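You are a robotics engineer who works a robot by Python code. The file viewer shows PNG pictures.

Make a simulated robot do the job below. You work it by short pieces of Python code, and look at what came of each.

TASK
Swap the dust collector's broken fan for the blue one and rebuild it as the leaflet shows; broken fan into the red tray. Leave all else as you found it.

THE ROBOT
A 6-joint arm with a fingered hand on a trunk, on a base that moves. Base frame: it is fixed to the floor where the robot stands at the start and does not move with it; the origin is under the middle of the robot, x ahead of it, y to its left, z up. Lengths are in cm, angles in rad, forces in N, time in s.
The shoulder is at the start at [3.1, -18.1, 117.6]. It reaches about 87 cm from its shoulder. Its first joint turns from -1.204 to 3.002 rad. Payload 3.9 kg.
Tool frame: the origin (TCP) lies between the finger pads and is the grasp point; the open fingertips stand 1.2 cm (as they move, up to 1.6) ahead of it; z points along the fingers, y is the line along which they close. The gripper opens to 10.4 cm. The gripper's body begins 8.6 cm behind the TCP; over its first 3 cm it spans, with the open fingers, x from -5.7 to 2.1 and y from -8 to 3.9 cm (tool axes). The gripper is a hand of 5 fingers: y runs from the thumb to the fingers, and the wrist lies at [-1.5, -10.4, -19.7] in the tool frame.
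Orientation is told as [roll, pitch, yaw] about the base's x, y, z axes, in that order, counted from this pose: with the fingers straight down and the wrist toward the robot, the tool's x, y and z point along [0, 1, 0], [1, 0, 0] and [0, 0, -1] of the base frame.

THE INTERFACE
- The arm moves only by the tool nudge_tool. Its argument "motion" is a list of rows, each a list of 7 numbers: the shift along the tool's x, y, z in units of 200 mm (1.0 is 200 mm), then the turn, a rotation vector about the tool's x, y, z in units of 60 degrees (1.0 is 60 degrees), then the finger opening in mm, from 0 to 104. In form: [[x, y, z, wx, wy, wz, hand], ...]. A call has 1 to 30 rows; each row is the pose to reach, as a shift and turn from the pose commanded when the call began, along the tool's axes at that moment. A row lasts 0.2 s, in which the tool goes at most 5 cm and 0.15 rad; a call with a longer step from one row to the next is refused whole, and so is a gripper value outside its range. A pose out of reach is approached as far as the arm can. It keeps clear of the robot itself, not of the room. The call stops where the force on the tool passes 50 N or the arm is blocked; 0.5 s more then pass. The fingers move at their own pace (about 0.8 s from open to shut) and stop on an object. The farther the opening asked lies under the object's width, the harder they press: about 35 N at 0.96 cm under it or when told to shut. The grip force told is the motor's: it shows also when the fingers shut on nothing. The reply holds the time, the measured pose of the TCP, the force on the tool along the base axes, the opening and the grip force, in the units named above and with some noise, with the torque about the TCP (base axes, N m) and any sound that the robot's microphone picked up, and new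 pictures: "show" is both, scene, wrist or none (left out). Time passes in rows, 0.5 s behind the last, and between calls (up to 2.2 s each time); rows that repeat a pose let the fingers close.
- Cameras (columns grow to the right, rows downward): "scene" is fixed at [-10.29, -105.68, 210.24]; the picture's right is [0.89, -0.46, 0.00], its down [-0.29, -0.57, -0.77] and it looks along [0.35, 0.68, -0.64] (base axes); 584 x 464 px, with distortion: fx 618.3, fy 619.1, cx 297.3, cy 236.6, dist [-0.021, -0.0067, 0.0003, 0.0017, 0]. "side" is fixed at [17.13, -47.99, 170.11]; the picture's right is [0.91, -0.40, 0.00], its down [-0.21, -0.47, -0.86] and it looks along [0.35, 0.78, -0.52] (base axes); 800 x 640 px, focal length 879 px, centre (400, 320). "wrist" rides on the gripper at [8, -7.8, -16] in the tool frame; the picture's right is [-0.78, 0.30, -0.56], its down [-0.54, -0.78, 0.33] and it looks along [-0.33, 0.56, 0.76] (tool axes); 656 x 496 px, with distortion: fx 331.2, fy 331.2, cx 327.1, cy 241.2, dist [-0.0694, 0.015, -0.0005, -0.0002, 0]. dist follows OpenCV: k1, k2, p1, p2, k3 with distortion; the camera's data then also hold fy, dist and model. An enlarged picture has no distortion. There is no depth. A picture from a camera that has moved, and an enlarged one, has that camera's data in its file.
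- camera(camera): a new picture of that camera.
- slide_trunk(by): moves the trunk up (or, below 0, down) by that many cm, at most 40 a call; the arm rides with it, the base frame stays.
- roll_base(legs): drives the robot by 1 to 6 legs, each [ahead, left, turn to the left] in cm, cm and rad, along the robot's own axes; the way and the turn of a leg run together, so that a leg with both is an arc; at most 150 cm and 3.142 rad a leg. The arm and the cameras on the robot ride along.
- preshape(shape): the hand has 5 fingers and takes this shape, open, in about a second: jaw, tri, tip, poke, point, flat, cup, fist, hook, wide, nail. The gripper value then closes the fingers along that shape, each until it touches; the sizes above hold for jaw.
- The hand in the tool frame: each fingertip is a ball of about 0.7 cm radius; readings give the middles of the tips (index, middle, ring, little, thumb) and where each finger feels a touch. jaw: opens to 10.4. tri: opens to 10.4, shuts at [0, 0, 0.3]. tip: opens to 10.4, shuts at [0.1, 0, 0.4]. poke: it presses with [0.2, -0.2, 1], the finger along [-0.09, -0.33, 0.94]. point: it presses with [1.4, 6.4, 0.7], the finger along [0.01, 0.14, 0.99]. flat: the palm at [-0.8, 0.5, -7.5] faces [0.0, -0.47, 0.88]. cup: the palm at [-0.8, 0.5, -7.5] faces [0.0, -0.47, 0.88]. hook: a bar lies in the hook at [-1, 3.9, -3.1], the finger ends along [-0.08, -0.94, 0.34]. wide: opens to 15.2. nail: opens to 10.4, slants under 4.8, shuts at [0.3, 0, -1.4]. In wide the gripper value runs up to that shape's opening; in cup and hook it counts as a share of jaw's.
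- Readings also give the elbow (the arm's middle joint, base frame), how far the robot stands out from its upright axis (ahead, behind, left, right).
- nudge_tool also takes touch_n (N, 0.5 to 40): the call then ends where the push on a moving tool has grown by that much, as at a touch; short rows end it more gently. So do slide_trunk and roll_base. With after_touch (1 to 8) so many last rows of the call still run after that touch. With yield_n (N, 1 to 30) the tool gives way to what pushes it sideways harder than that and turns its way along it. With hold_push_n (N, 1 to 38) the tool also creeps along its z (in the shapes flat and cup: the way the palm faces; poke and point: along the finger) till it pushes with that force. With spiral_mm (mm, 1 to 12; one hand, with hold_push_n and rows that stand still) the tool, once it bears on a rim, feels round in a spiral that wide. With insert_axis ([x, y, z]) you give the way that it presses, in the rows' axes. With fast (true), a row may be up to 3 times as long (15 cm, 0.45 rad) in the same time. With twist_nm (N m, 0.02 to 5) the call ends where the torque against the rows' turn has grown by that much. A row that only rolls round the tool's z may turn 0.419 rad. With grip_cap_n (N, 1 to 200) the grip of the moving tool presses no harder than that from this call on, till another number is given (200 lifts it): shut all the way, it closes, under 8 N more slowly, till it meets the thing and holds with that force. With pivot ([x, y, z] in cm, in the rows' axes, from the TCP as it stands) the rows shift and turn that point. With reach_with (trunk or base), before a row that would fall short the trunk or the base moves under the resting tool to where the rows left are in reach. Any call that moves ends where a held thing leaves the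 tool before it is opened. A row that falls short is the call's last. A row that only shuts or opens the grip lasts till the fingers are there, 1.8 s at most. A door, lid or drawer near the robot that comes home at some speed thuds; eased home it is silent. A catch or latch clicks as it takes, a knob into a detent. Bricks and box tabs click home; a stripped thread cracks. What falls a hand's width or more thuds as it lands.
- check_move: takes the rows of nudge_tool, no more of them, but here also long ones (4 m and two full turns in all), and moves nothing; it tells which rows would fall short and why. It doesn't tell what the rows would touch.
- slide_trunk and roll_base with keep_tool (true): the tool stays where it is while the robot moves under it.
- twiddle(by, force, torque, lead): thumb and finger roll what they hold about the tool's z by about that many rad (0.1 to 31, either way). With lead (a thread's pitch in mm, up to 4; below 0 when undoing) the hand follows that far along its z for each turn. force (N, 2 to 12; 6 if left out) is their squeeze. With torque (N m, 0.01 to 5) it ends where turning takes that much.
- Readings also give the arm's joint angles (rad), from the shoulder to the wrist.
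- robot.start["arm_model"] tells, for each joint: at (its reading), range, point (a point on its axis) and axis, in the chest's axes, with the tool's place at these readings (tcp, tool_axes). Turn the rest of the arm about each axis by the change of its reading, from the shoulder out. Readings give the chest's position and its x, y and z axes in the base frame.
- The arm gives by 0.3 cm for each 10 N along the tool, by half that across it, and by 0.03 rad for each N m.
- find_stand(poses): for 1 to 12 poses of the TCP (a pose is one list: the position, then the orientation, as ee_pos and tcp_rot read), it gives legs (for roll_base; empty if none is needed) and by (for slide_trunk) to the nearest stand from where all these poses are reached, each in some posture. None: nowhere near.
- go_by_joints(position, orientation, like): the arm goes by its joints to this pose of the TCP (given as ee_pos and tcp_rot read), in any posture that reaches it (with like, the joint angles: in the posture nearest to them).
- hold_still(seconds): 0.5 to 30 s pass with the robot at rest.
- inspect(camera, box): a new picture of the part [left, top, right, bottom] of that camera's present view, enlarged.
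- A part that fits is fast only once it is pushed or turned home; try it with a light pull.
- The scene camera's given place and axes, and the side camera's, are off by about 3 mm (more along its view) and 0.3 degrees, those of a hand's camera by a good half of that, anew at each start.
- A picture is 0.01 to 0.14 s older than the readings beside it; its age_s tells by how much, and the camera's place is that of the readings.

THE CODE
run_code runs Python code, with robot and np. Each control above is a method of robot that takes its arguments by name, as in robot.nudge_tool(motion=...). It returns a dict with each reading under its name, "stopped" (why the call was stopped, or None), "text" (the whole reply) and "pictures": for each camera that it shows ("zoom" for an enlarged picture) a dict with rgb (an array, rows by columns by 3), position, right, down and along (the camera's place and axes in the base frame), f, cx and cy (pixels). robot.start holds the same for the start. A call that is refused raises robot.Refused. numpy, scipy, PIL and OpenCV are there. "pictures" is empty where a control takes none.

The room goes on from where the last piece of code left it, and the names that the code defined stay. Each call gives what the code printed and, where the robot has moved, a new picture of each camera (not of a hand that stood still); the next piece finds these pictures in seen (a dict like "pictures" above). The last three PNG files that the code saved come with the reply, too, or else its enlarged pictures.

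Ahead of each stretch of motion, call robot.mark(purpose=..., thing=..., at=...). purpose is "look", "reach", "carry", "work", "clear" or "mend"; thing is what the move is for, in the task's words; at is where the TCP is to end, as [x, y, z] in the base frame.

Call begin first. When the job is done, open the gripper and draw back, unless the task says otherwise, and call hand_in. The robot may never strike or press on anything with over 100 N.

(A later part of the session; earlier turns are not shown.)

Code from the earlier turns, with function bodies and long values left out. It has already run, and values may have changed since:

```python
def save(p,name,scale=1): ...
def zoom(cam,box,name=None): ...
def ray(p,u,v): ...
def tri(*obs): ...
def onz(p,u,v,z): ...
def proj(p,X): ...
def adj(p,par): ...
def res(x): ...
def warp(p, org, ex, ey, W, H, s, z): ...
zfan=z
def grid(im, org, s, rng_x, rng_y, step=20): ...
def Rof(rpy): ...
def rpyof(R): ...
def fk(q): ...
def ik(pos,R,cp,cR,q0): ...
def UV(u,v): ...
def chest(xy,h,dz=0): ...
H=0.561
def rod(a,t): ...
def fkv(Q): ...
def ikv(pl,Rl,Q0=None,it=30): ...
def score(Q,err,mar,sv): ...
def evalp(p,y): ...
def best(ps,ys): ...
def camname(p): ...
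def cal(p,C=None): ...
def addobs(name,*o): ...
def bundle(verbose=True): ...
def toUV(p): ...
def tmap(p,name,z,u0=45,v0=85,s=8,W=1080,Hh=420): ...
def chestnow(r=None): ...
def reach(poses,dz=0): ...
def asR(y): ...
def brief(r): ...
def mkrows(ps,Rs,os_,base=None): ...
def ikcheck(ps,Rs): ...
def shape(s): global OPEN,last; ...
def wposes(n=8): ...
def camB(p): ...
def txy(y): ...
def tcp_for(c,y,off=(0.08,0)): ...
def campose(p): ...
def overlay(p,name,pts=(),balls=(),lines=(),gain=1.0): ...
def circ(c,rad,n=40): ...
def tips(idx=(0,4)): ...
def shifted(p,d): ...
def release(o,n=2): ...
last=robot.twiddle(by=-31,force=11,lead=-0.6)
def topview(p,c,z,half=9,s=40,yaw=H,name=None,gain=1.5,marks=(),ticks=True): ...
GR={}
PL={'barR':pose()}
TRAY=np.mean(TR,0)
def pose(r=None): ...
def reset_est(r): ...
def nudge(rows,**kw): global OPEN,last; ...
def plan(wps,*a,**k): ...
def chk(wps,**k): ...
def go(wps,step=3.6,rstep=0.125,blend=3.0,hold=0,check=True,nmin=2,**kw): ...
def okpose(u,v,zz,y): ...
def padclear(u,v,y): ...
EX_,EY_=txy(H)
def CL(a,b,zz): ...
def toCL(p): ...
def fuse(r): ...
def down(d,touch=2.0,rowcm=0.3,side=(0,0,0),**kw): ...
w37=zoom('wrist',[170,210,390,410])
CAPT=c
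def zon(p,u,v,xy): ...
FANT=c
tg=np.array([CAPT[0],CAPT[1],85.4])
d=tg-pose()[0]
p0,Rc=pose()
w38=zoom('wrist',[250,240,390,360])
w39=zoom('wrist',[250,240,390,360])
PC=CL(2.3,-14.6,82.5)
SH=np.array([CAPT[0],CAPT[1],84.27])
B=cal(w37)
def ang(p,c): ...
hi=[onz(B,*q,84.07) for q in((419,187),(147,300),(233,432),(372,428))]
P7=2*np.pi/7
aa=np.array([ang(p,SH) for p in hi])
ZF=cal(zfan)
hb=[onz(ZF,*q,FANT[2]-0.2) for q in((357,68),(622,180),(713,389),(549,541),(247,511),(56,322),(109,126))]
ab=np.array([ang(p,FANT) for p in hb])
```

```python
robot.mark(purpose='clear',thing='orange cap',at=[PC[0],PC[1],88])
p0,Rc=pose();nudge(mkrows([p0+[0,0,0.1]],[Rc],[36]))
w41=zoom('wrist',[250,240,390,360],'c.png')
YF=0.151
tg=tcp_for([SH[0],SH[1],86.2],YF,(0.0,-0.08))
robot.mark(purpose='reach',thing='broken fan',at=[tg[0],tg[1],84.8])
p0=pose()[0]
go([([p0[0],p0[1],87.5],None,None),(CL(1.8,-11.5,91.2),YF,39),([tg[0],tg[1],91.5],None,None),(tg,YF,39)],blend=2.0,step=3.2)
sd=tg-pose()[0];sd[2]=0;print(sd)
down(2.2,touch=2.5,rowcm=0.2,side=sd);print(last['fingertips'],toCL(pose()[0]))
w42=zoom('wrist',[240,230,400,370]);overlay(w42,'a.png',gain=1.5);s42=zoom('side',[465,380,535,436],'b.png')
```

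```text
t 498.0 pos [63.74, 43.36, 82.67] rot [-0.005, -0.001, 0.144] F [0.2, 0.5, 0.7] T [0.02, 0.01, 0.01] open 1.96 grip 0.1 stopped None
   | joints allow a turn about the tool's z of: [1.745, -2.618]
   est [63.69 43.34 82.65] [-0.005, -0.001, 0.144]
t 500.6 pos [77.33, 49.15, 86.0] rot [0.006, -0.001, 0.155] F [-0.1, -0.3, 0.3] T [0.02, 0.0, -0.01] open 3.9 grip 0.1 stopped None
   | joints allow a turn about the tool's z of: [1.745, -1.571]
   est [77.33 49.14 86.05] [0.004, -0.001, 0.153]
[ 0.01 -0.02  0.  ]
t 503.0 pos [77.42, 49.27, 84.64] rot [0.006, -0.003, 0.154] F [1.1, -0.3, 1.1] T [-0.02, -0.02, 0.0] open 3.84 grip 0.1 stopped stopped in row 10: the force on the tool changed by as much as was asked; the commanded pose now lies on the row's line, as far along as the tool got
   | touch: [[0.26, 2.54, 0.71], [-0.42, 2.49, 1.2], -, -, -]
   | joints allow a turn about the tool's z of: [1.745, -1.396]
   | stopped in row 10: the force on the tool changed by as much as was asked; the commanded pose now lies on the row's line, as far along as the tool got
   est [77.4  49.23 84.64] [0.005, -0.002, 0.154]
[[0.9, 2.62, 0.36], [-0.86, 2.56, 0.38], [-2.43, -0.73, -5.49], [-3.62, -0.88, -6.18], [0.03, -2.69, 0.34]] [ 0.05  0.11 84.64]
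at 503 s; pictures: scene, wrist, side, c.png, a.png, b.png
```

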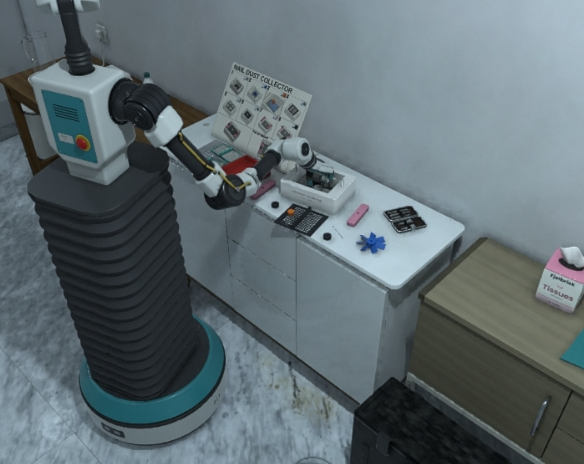

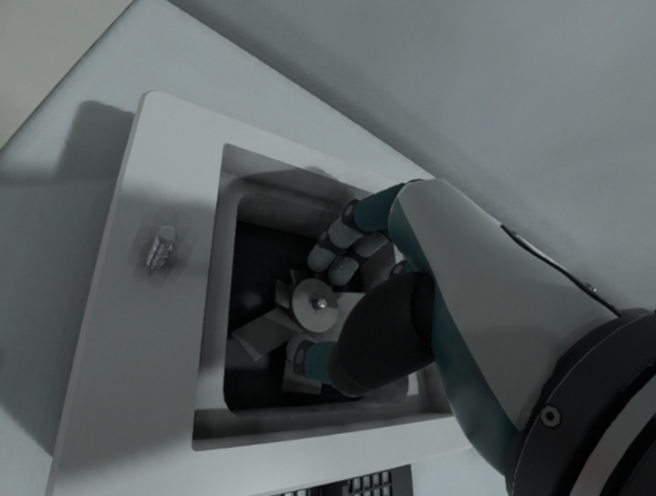

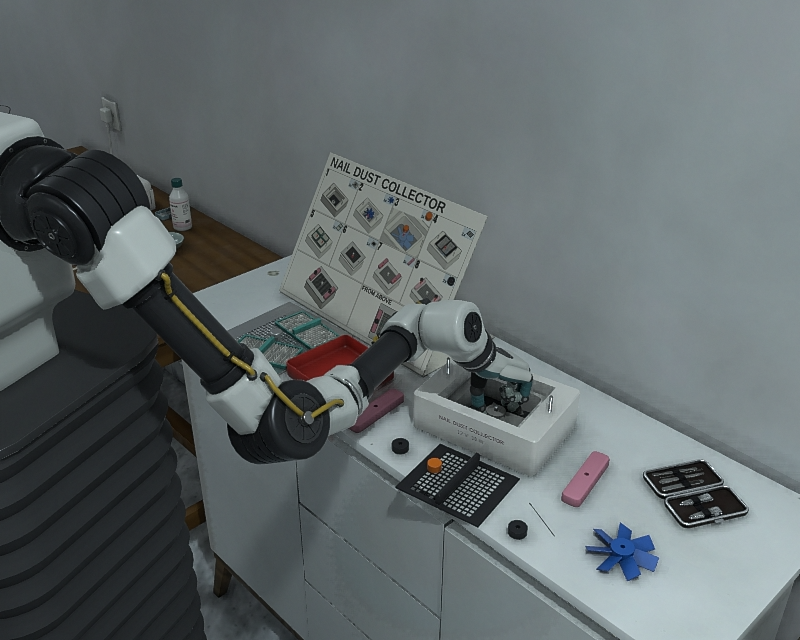

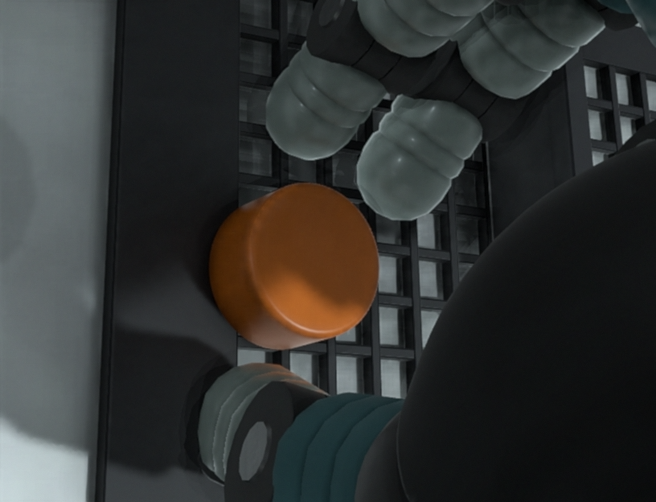

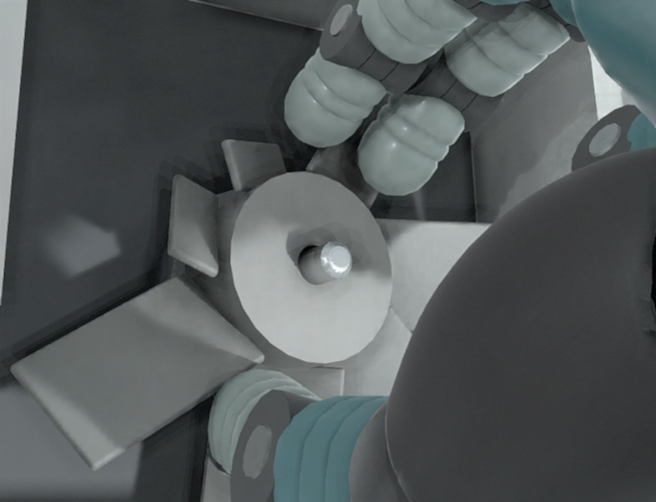

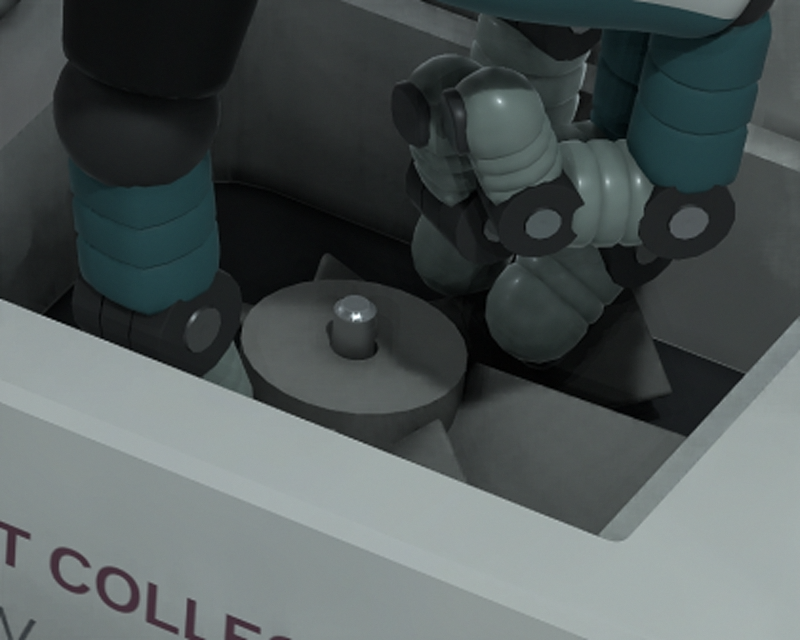

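```python
sd=tg-pose()[0];sd[2]=0.06;p0,Rc=pose()
nudge(mkrows([p0+sd]*4,[Rc]*4,[15]*4),grip_cap_n=6);print(last['fingertips'],toCL(pose()[0]))
w43=zoom('wrist',[240,230,400,370]);overlay(w43,'a.png',gain=1.5);s43=zoom('side',[465,380,535,436],'b.png');GR['fan']=(pose(),campose(w43),w43)
```

```text
t 504.3 pos [77.24, 49.21, 84.7] rot [0.006, -0.001, 0.154] F [0.6, -0.9, 1.0] T [-0.02, 0.01, -0.02] open 2.54 grip 3.9 stopped None
   | mean force: [0.6, 0.09, 1.12]
   | touch: [[0.64, 1.63, 0.58], [-0.56, 1.55, 0.46], -, -, [-0.01, -1.55, 0.57]]
   | joints allow a turn about the tool's z of: [1.745, -1.396]
   est [77.27 49.18 84.7 ] [0.005, -0.001, 0.154]
[[0.72, 1.98, 0.44], [-0.91, 1.95, 0.38], [-2.54, -0.71, -6.12], [-3.68, -0.65, -6.74], [0.04, -2.06, 0.39]] [ 0.08 -0.01 84.7 ]
at 504 s; pictures: scene, wrist, side, a.png, b.png
```

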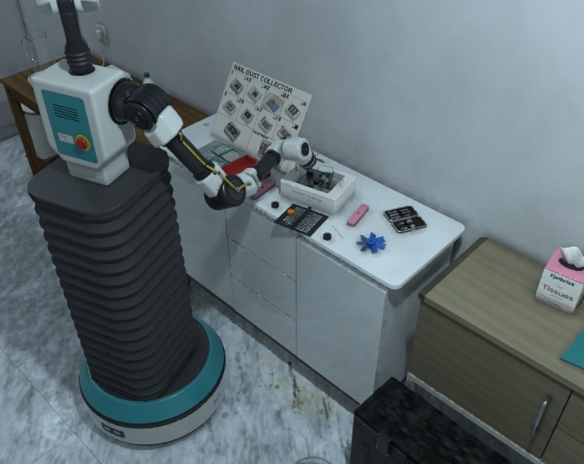

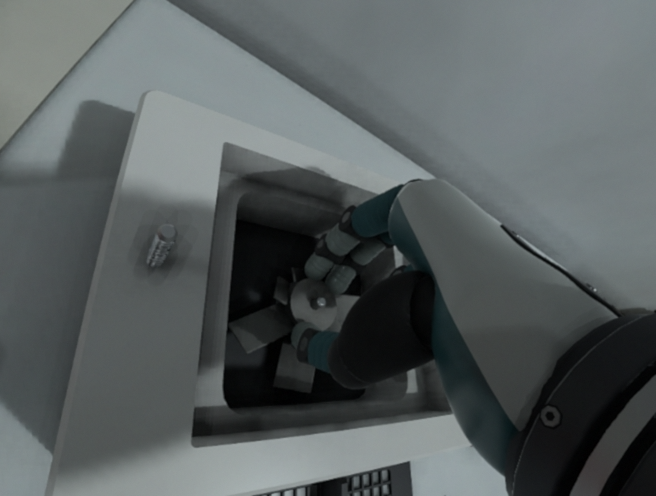

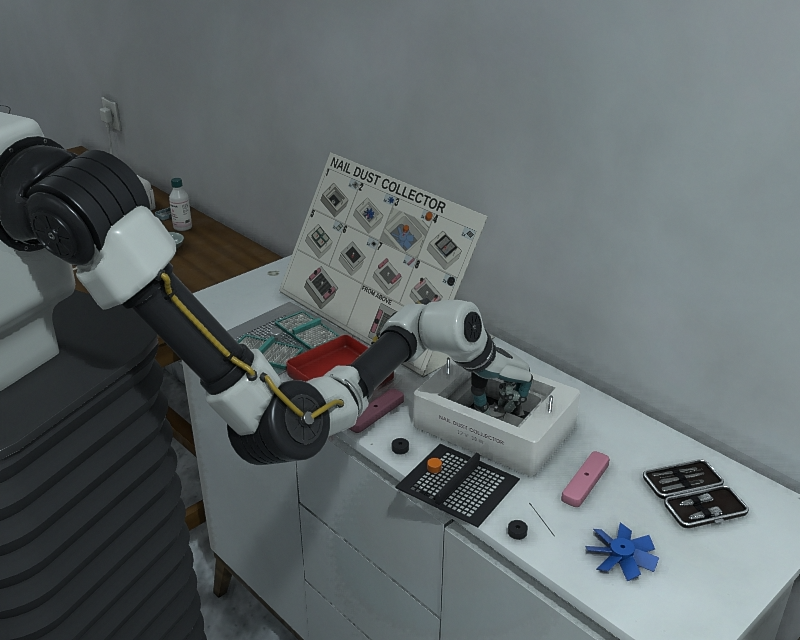

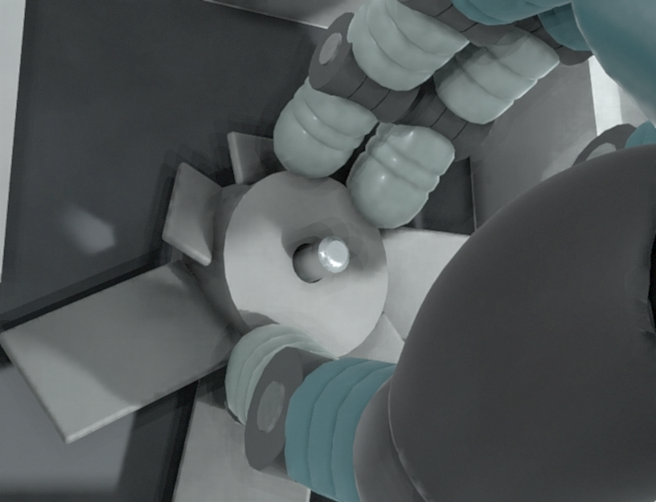

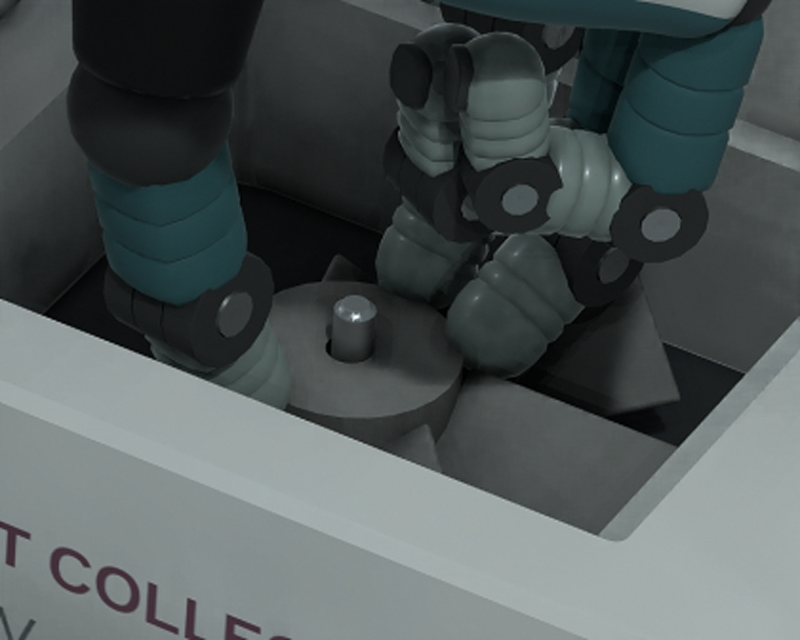

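```python
robot.mark(purpose='carry',thing='broken fan',at=[TRAY[0],TRAY[1],83.5])
down(-2.8,touch=4,rowcm=0.25,side=-0.05*EX_);print(last['fingertips'],toCL(pose()[0]))
w44=zoom('wrist',[240,230,400,370]);overlay(w44,'a.png',gain=1.5);s44=zoom('side',[445,355,555,443],'b.png')
```

```text
t 505.7 pos [77.33, 49.16, 85.42] rot [0.006, -0.001, 0.154] F [-0.1, 0.9, 0.2] T [0.04, 0.0, -0.02] open 2.11 grip 4.4 stopped stopped in row 5: the held thing left the tool; the commanded pose is now the measured one
   | joints allow a turn about the tool's z of: [1.745, -1.396]
   | stopped in row 5: the held thing left the tool; the commanded pose is now the measured one
   est [77.32 49.15 85.42] [0.006, -0.001, 0.154]
[[0.82, 1.58, 0.24], [-0.97, 1.57, 0.28], [-2.45, -0.5, -6.3], [-3.68, -0.62, -6.82], [-0.01, -1.25, 0.18]] [ 0.03  0.01 85.42]
at 506 s; pictures: scene, wrist, side, a.png, b.png
```

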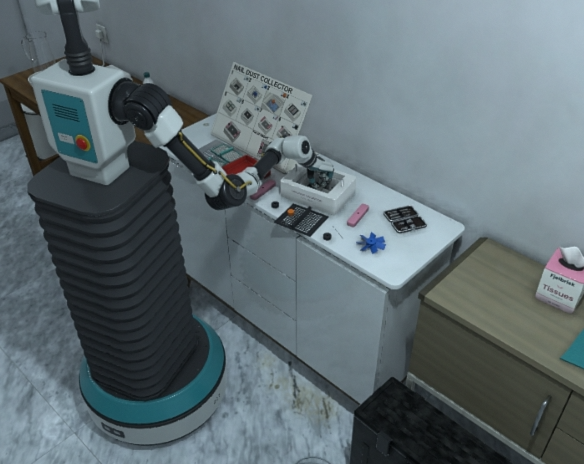

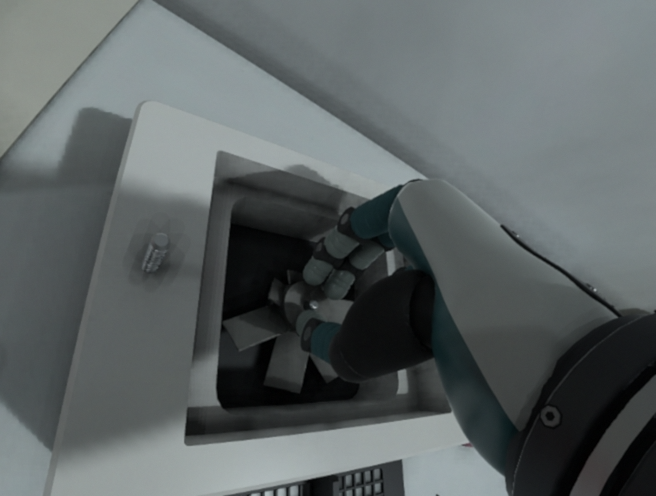

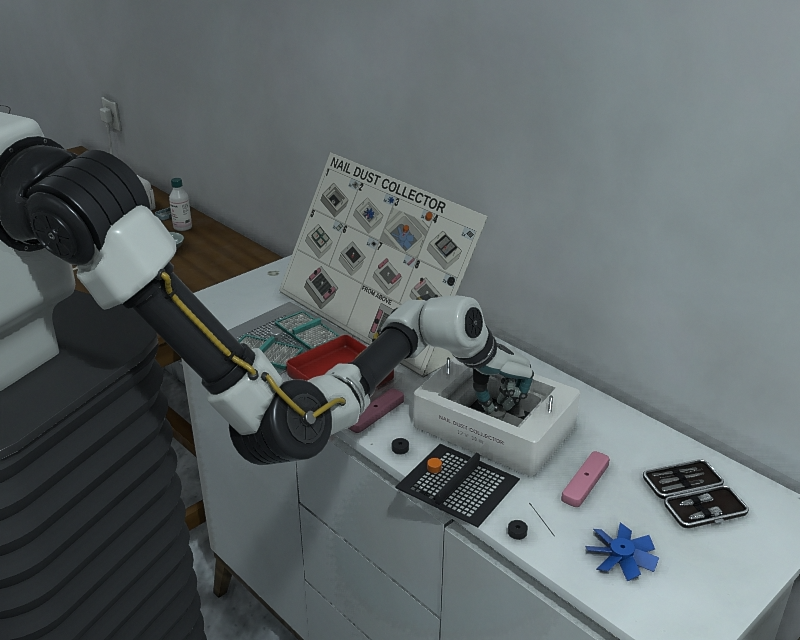

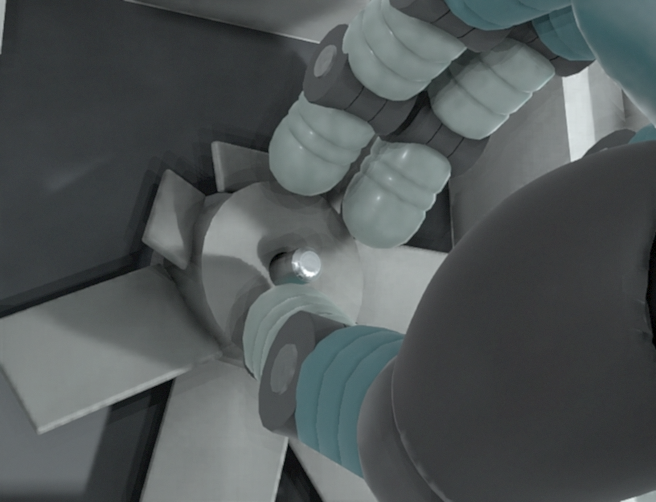

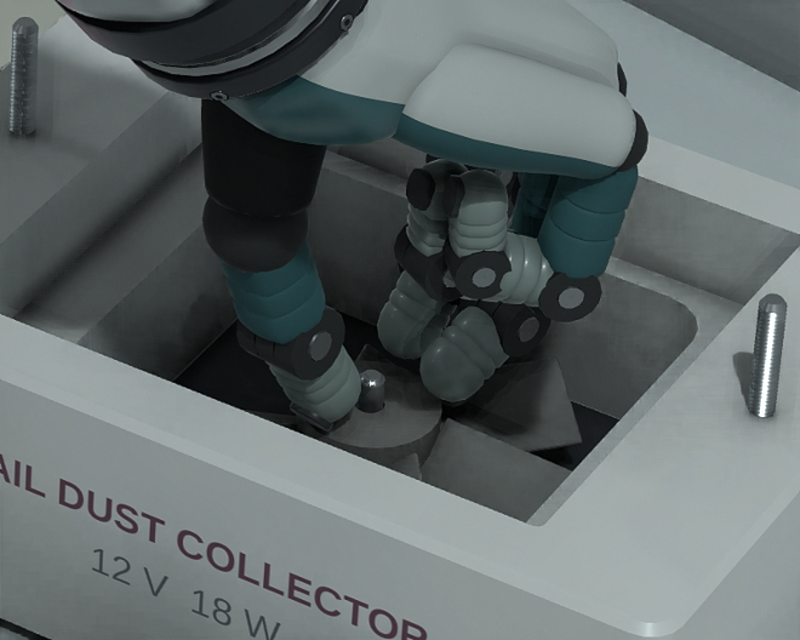

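```python
reset_est(last);OPEN=21.
robot.mark(purpose='mend',thing='broken fan',at=[SH[0],SH[1],90.0])
go([([SH[0],SH[1],90.0],0.42,50)],step=2.0,rstep=0.12)
w45=zoom('wrist',[170,210,390,410]);topview(w45,SH,84.07,half=6,s=55,name='c.png')
shape('nail')
```

```text
t 507.0 pos [77.37, 49.04, 90.04] rot [0.005, -0.003, 0.416] F [-0.5, -0.6, -0.6] T [0.01, 0.0, -0.01] open 4.87 grip 0.1 stopped None
   | joints allow a turn about the tool's z of: [2.269, -1.396]
   est [77.35 49.05 90.03] [0.004, -0.002, 0.417]
t 507.9 pos [77.4, 49.03, 90.05] rot [0.005, -0.003, 0.414] F [-0.3, -0.9, -0.5] T [0.0, 0.03, 0.01] open 9.79 grip 0.0 stopped None
[[0.15, 5.78, 0.24], [-0.88, -0.41, -4.3], [-2.47, -0.64, -5.52], [-3.57, -0.77, -6.18], [-0.08, -5.85, 0.21]]
at 508 s; pictures: scene, wrist, side, c.png
```

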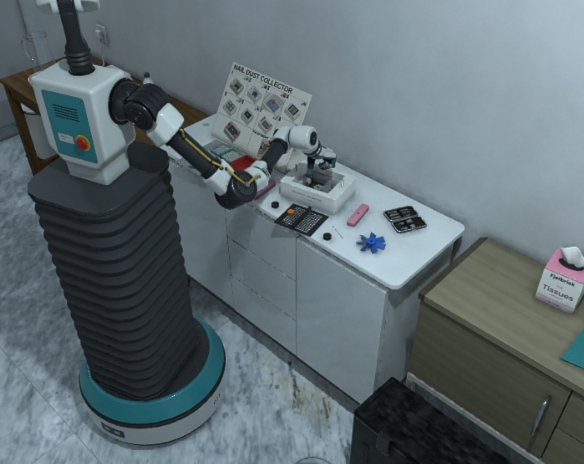

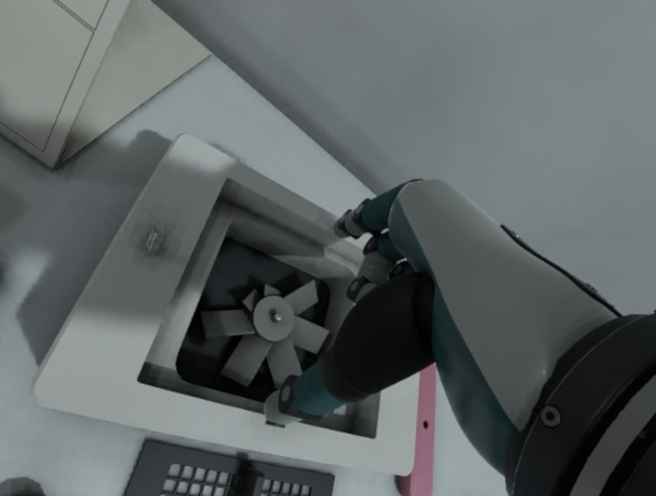

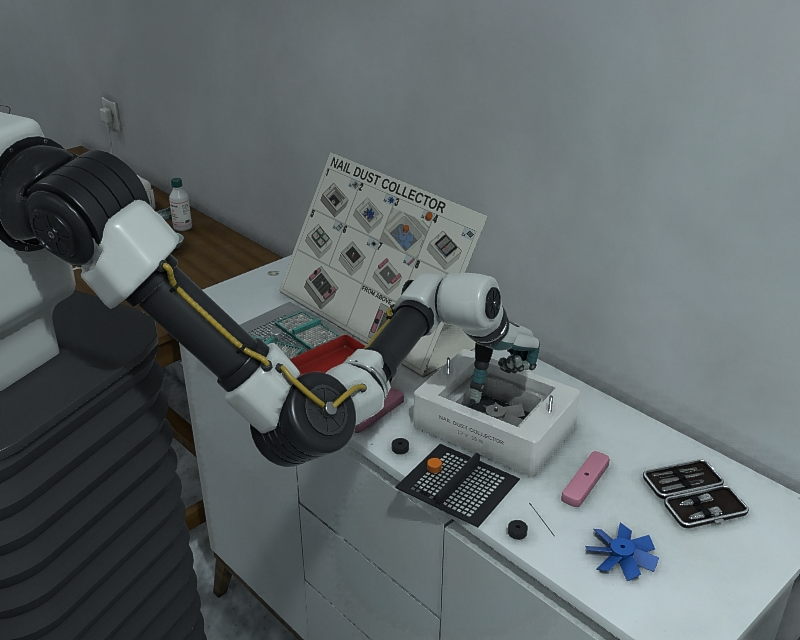

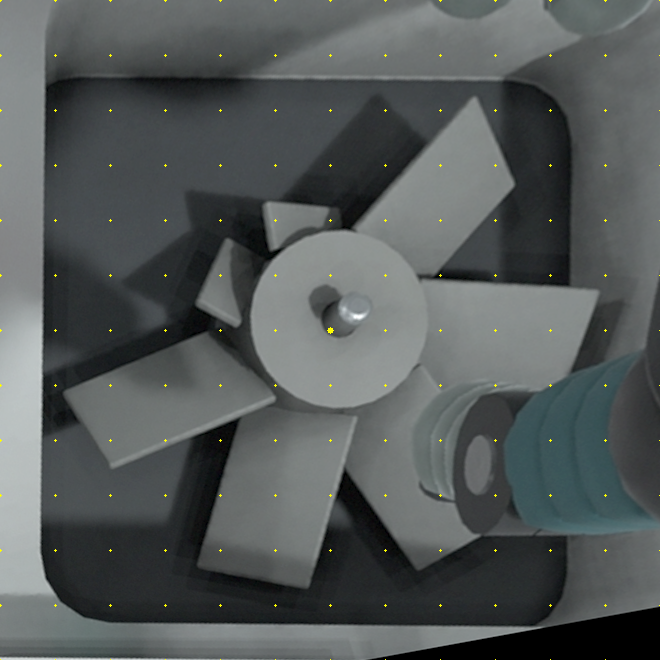

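```python
robot.mark(purpose='reach',thing='broken fan',at=[SH[0],SH[1],84.4])
go([([SH[0],SH[1],89.6],H,44),([SH[0],SH[1],86.6],H,42)],step=0.9,rstep=0.05,blend=0.5,hold=1)
print(last['fingertips'],toCL(pose()[0]))
w46=zoom('wrist',[260,230,400,370]);overlay(w46,'a.png',gain=1.5,balls=tips());s46=zoom('side',[465,370,535,426]);overlay(s46,'b.png',gain=1.5,balls=tips())
```

```text
t 510.1 pos [77.26, 49.1, 86.47] rot [-0.004, 0.001, 0.568] F [-1.2, -0.7, -0.5] T [-0.03, 0.01, -0.01] open 4.24 grip 0.0 stopped None
   | joints allow a turn about the tool's z of: [2.269, -1.047]
   est [77.26 49.1  86.51] [-0.002, 0.001, 0.565]
[[0.07, 2.95, -1.35], [-0.92, -0.43, -4.69], [-2.47, -0.64, -5.52], [-3.57, -0.77, -6.18], [0.2, -2.87, -1.55]] [ 0.02 -0.07 86.51]
at 510 s; pictures: scene, wrist, side, a.png, b.png
```

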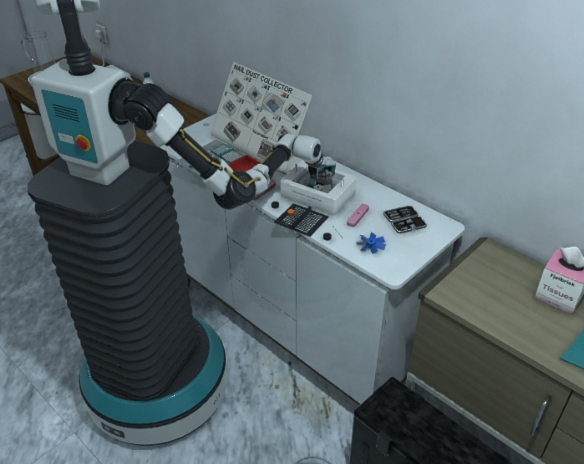

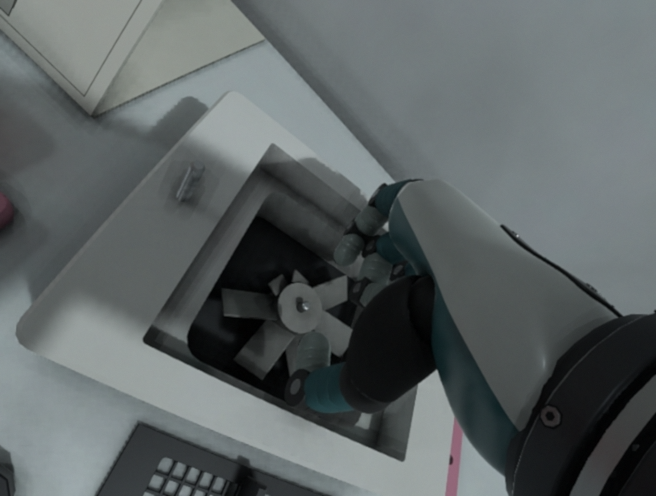

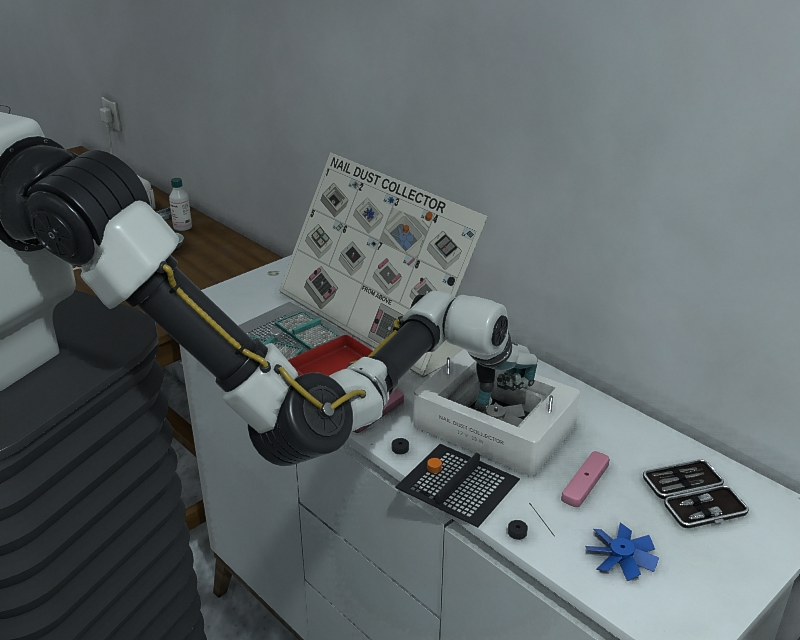

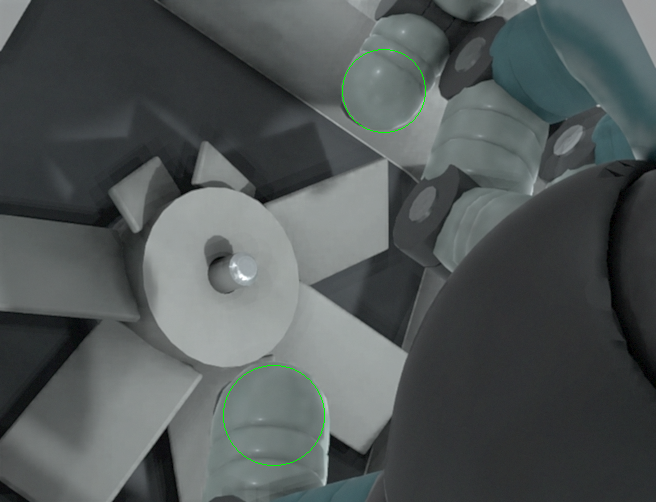

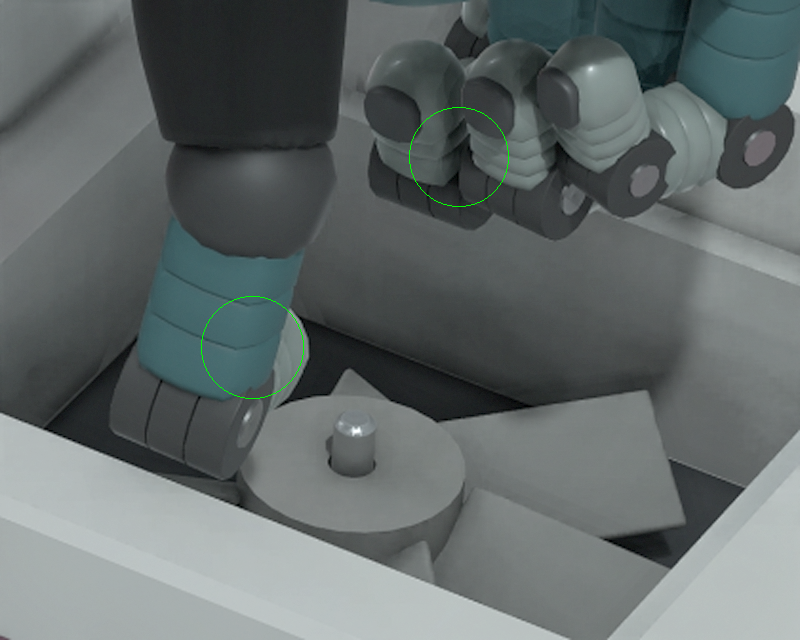

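```python
w47=zoom('wrist',[270,160,450,430]);overlay(w47,'a.png',gain=1.8,balls=tips())
s47=zoom('side',[455,345,555,425]);overlay(s47,'b.png',gain=1.6,balls=tips())
def toolpt(p,u,v,x=None,z=None):
    pp,R=campose(p);o,d=ray(cal(p),u,v);o=R.T@(o-pp);d=R.T@d
    return o+d*((x-o[0])/d[0] if x is not None else (z-o[2])/d[2])
wf=cal(w45);print('well',[toCL(onz(cal(w37),*q,85.7)) for q in((232,52),(28,345),(522,205))])
```

```text
well [array([ 5.44,  3.81, 85.7 ]), array([ 5.99, -5.23, 85.7 ]), array([-5.42,  4.84, 85.7 ])]
at 510 s; pictures: a.png, b.png
```

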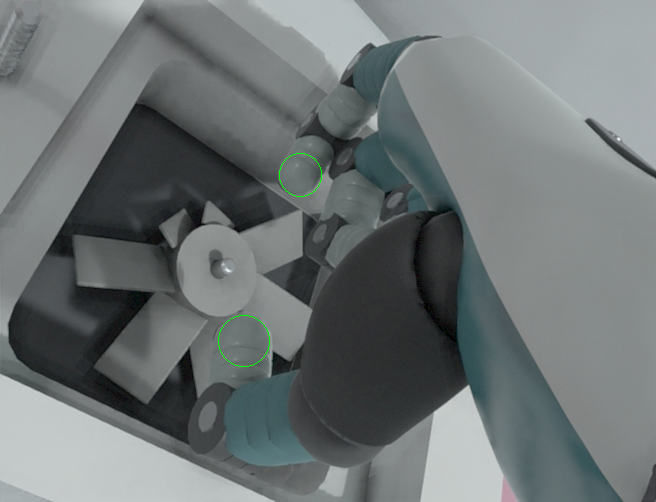

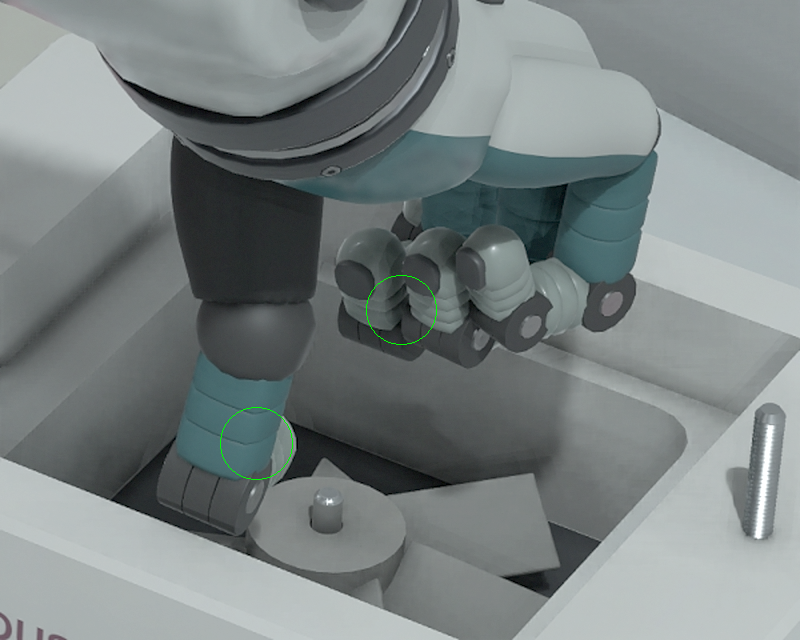

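```python
print('thumb IP',toolpt(w47,209,415,x=0.95),toolpt(s47 if False else w47,209,415,x=0.75))
print('index DIP',toolpt(w47,309,120,x=0.75),'PIP',toolpt(w47,356,62,x=0.8))
print('middle DIP',toolpt(w47,320,235,x=-0.25),'PIP',toolpt(w47,345,157,x=-0.25))
pp,R=pose();A=cal(s47)
def sidetool(u,v,x):
    o,d=ray(A,u,v);o=R.T@(o-pp);d=R.T@d;return o+d*(x-o[0])/d[0]
print('thumb IP',sidetool(253,498,-0.7),'little DIP',sidetool(531,326,-4.7),'little PIP',sidetool(612,302,-5.2),'ring DIP',sidetool(481,337,-3.2))
o,d=ray(A,253,498);o2,d2=ray(cal(w47),209,415)
print(R.T@(tri((shifted(A,1.7*R[:,0]),253,498),(cal(w47),209,415))[0]-pp))
```

```text
thumb IP [ 0.95 -5.07 -2.11] [ 0.75 -5.   -1.73]
index DIP [ 0.75  4.7  -1.66] PIP [ 0.8   6.24 -3.58]
middle DIP [-0.25  0.47 -2.73] PIP [-0.25  3.29 -2.87]
thumb IP [-0.7  -4.68 -1.72] little DIP [-4.7  -1.34 -5.37] little PIP [-5.2   1.24 -4.61] ring DIP [-3.2  -0.29 -3.9 ]
[ 0.77 -5.07 -2.08]
at 510 s; pictures: none, as the robot has not moved
```

```python
YF=1.42
tg=tcp_for([SH[0],SH[1],84.5],YF,(0.14,0.0))
robot.mark(purpose='reach',thing='broken fan',at=[tg[0],tg[1],83.4])
go([([tg[0],tg[1],86.0],YF-0.2,42),(tg,YF,42)],step=1.2,rstep=0.12,blend=0.5,hold=1)
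sd=tg-pose()[0];sd[2]=0;print(sd)
down(1.8,touch=2.0,rowcm=0.15,side=sd);print(last['fingertips'],toCL(pose()[0]))
w48=zoom('wrist',[270,220,420,380]);overlay(w48,'a.png',gain=1.6);s48=zoom('side',[455,360,545,432]);overlay(s48,'b.png',gain=1.5)
```

```text
t 512.6 pos [77.39, 49.15, 84.59] rot [0.001, 0.001, 1.419] F [0.5, -0.5, 0.7] T [-0.01, 0.0, -0.03] open 4.22 grip 0.0 stopped None
   | joints allow a turn about the tool's z of: [2.967, -0.175]
   est [77.39 49.13 84.57] [0.001, 0.001, 1.419]
[ 0.01 -0.04  0.  ]
t 515.5 pos [77.32, 49.05, 83.11] rot [0.001, 0.002, 1.419] F [-0.1, 0.1, 1.0] T [-0.07, -0.02, -0.01] open 4.2 grip 0.2 stopped stopped in row 12: the force on the tool changed by as much as was asked; the commanded pose now lies on the row's line, as far along as the tool got
   | touch: [-, -, -, -, [-0.34, -3.27, -0.74]]
   | joints allow a turn about the tool's z of: [2.967, -0.175]
   | stopped in row 12: the force on the tool changed by as much as was asked; the commanded pose now lies on the row's line, as far along as the tool got
   est [77.35 49.06 83.11] [0.001, 0.001, 1.419]
[[0.08, 2.7, -1.43], [-0.92, -0.43, -4.69], [-2.47, -0.64, -5.52], [-3.57, -0.77, -6.18], [0.08, -2.91, -1.52]] [-0.06 -0.02 83.11]
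at 516 s; pictures: scene, wrist, side, a.png, b.png
```

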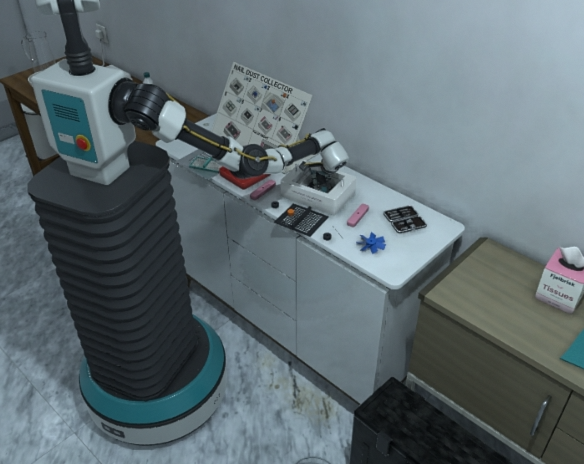

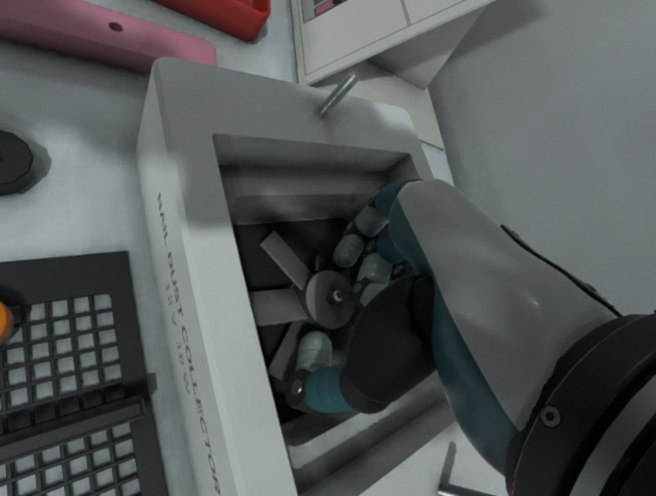

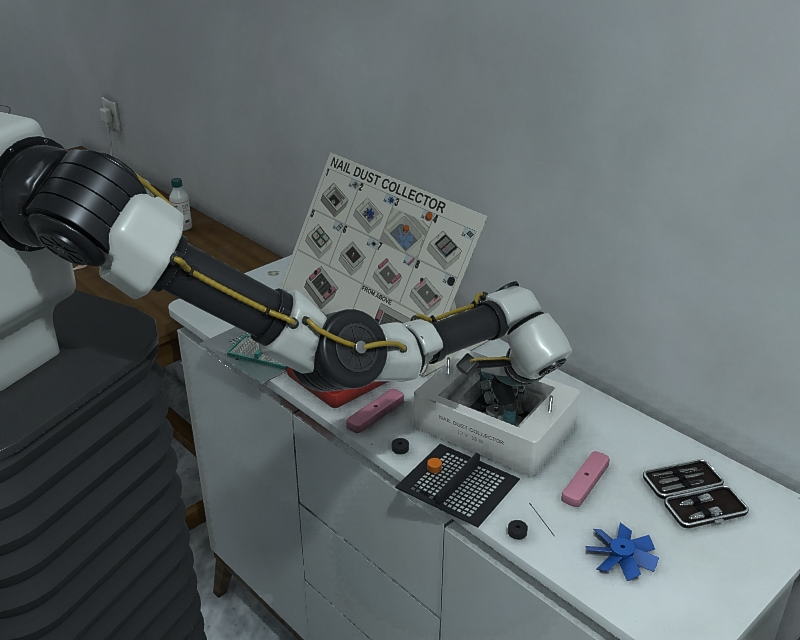

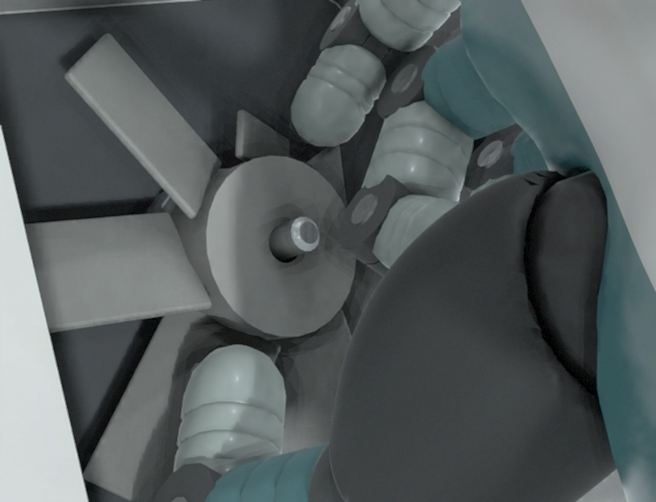

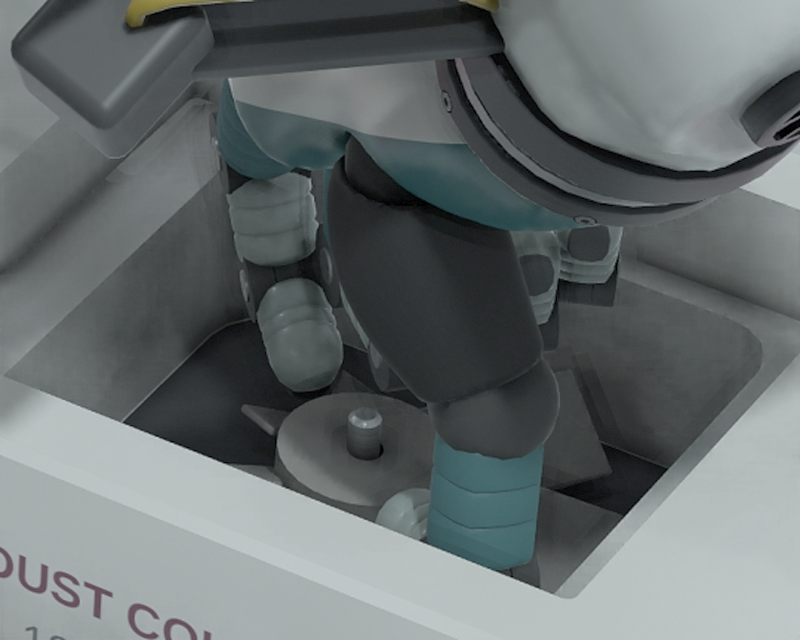

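```python
nudge([[0,0,0,0,0,0,0]]*5,grip_cap_n=6,hold_push_n=2.5);print(last['fingertips'],toCL(pose()[0]))
w49=zoom('wrist',[280,240,390,350]);overlay(w49,'a.png',gain=1.6);s49=zoom('side',[470,385,525,429]);overlay(s49,'b.png',gain=1.6)
```

```text
t 517.5 pos [77.27, 49.07, 83.02] rot [0.001, 0.001, 1.419] F [-1.9, 2.3, 2.5] T [-0.03, 0.0, 0.02] open 2.7 grip 5.8 stopped None
   | mean force: [-1.56, 1.81, 2.98]
   | touch: [[-0.26, 1.63, -0.78], -, -, -, [0.02, -1.9, -0.78]]
   | joints allow a turn about the tool's z of: [2.967, -0.175]
   est [77.27 49.07 83.02] [0.001, 0.001, 1.419]
[[0.23, 2.13, -1.27], [-0.85, -0.39, -5.6], [-2.56, -0.73, -6.31], [-3.64, -0.66, -6.93], [0.28, -2.26, -1.53]] [-0.01 -0.08 83.02]
at 518 s; pictures: scene, wrist, side, a.png, b.png
```

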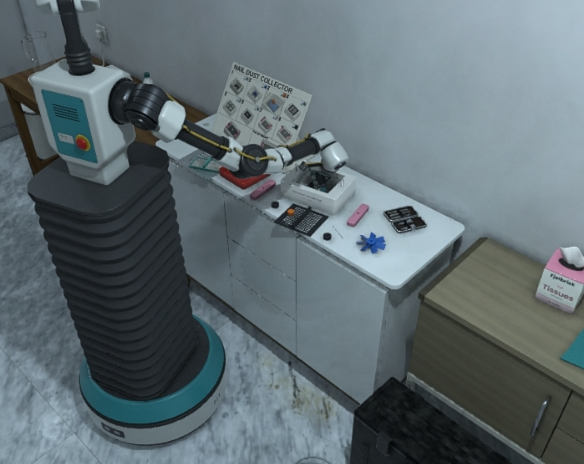

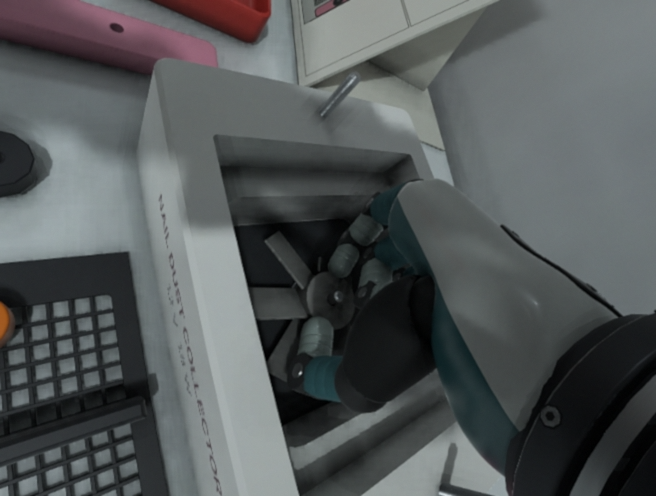

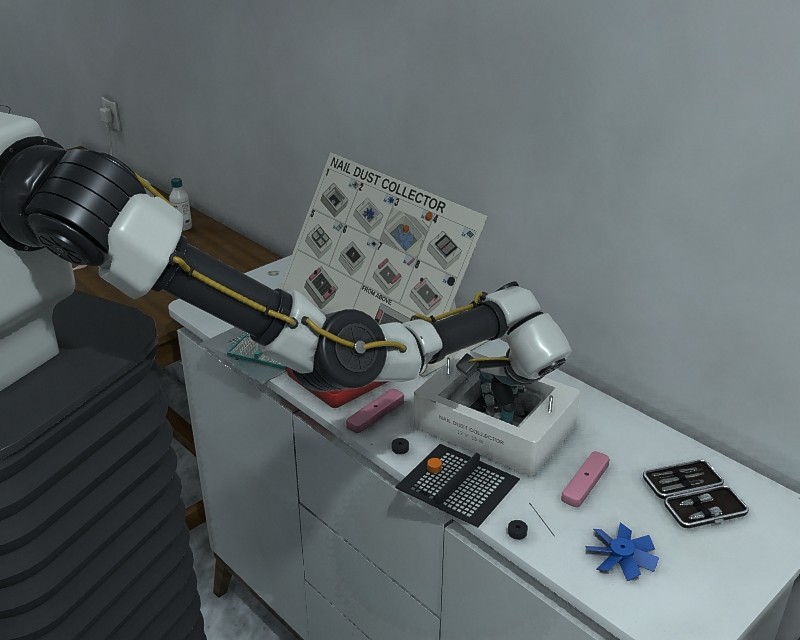

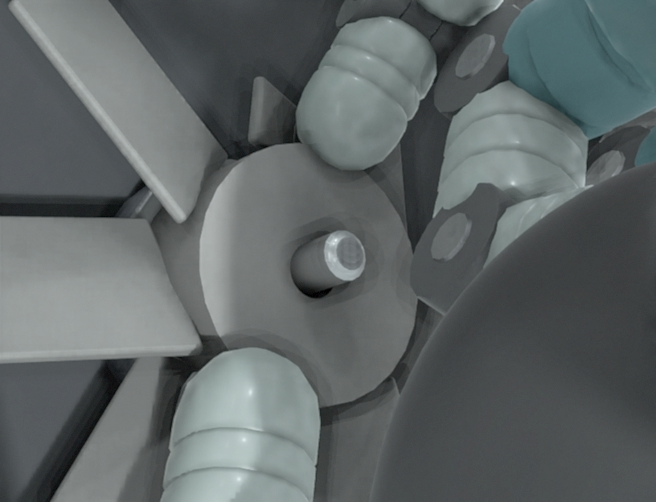

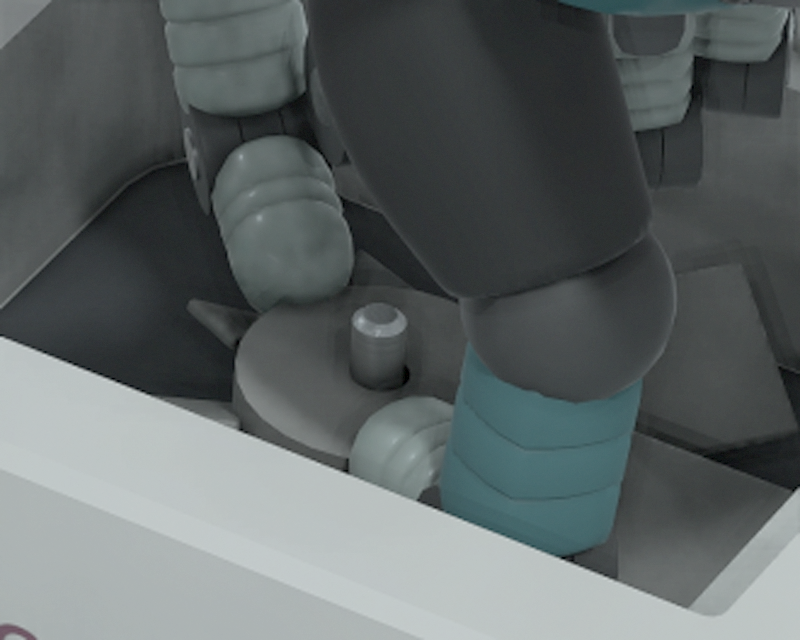

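```python
robot.mark(purpose='carry',thing='broken fan',at=[TRAY[0],TRAY[1],82.3])
down(-1.0,touch=4,rowcm=0.2,side=[-0.04,0.05,0]);print(last['fingertips'],toCL(pose()[0]))
w50=zoom('wrist',[280,240,390,350]);overlay(w50,'a.png',gain=1.6);s50=zoom('side',[470,380,525,424]);overlay(s50,'b.png',gain=1.6)
```

```text
t 519.5 pos [77.26, 49.18, 84.06] rot [0.001, 0.001, 1.419] F [0.2, 0.8, -0.6] T [-0.02, 0.0, 0.02] open 2.71 grip 2.7 stopped None
   | touch: [[-0.13, 1.58, -0.81], -, -, -, [-0.13, -1.66, -0.95]]
   | joints allow a turn about the tool's z of: [2.967, -0.175]
   est [77.25 49.17 84.05] [0.001, 0.001, 1.419]
[[0.23, 2.13, -1.27], [-0.95, -0.32, -5.39], [-2.5, -0.64, -6.24], [-3.53, -0.72, -6.8], [0.25, -2.21, -1.5]] [ 0.08 -0.04 84.05]
at 519 s; pictures: scene, wrist, side, a.png, b.png
```

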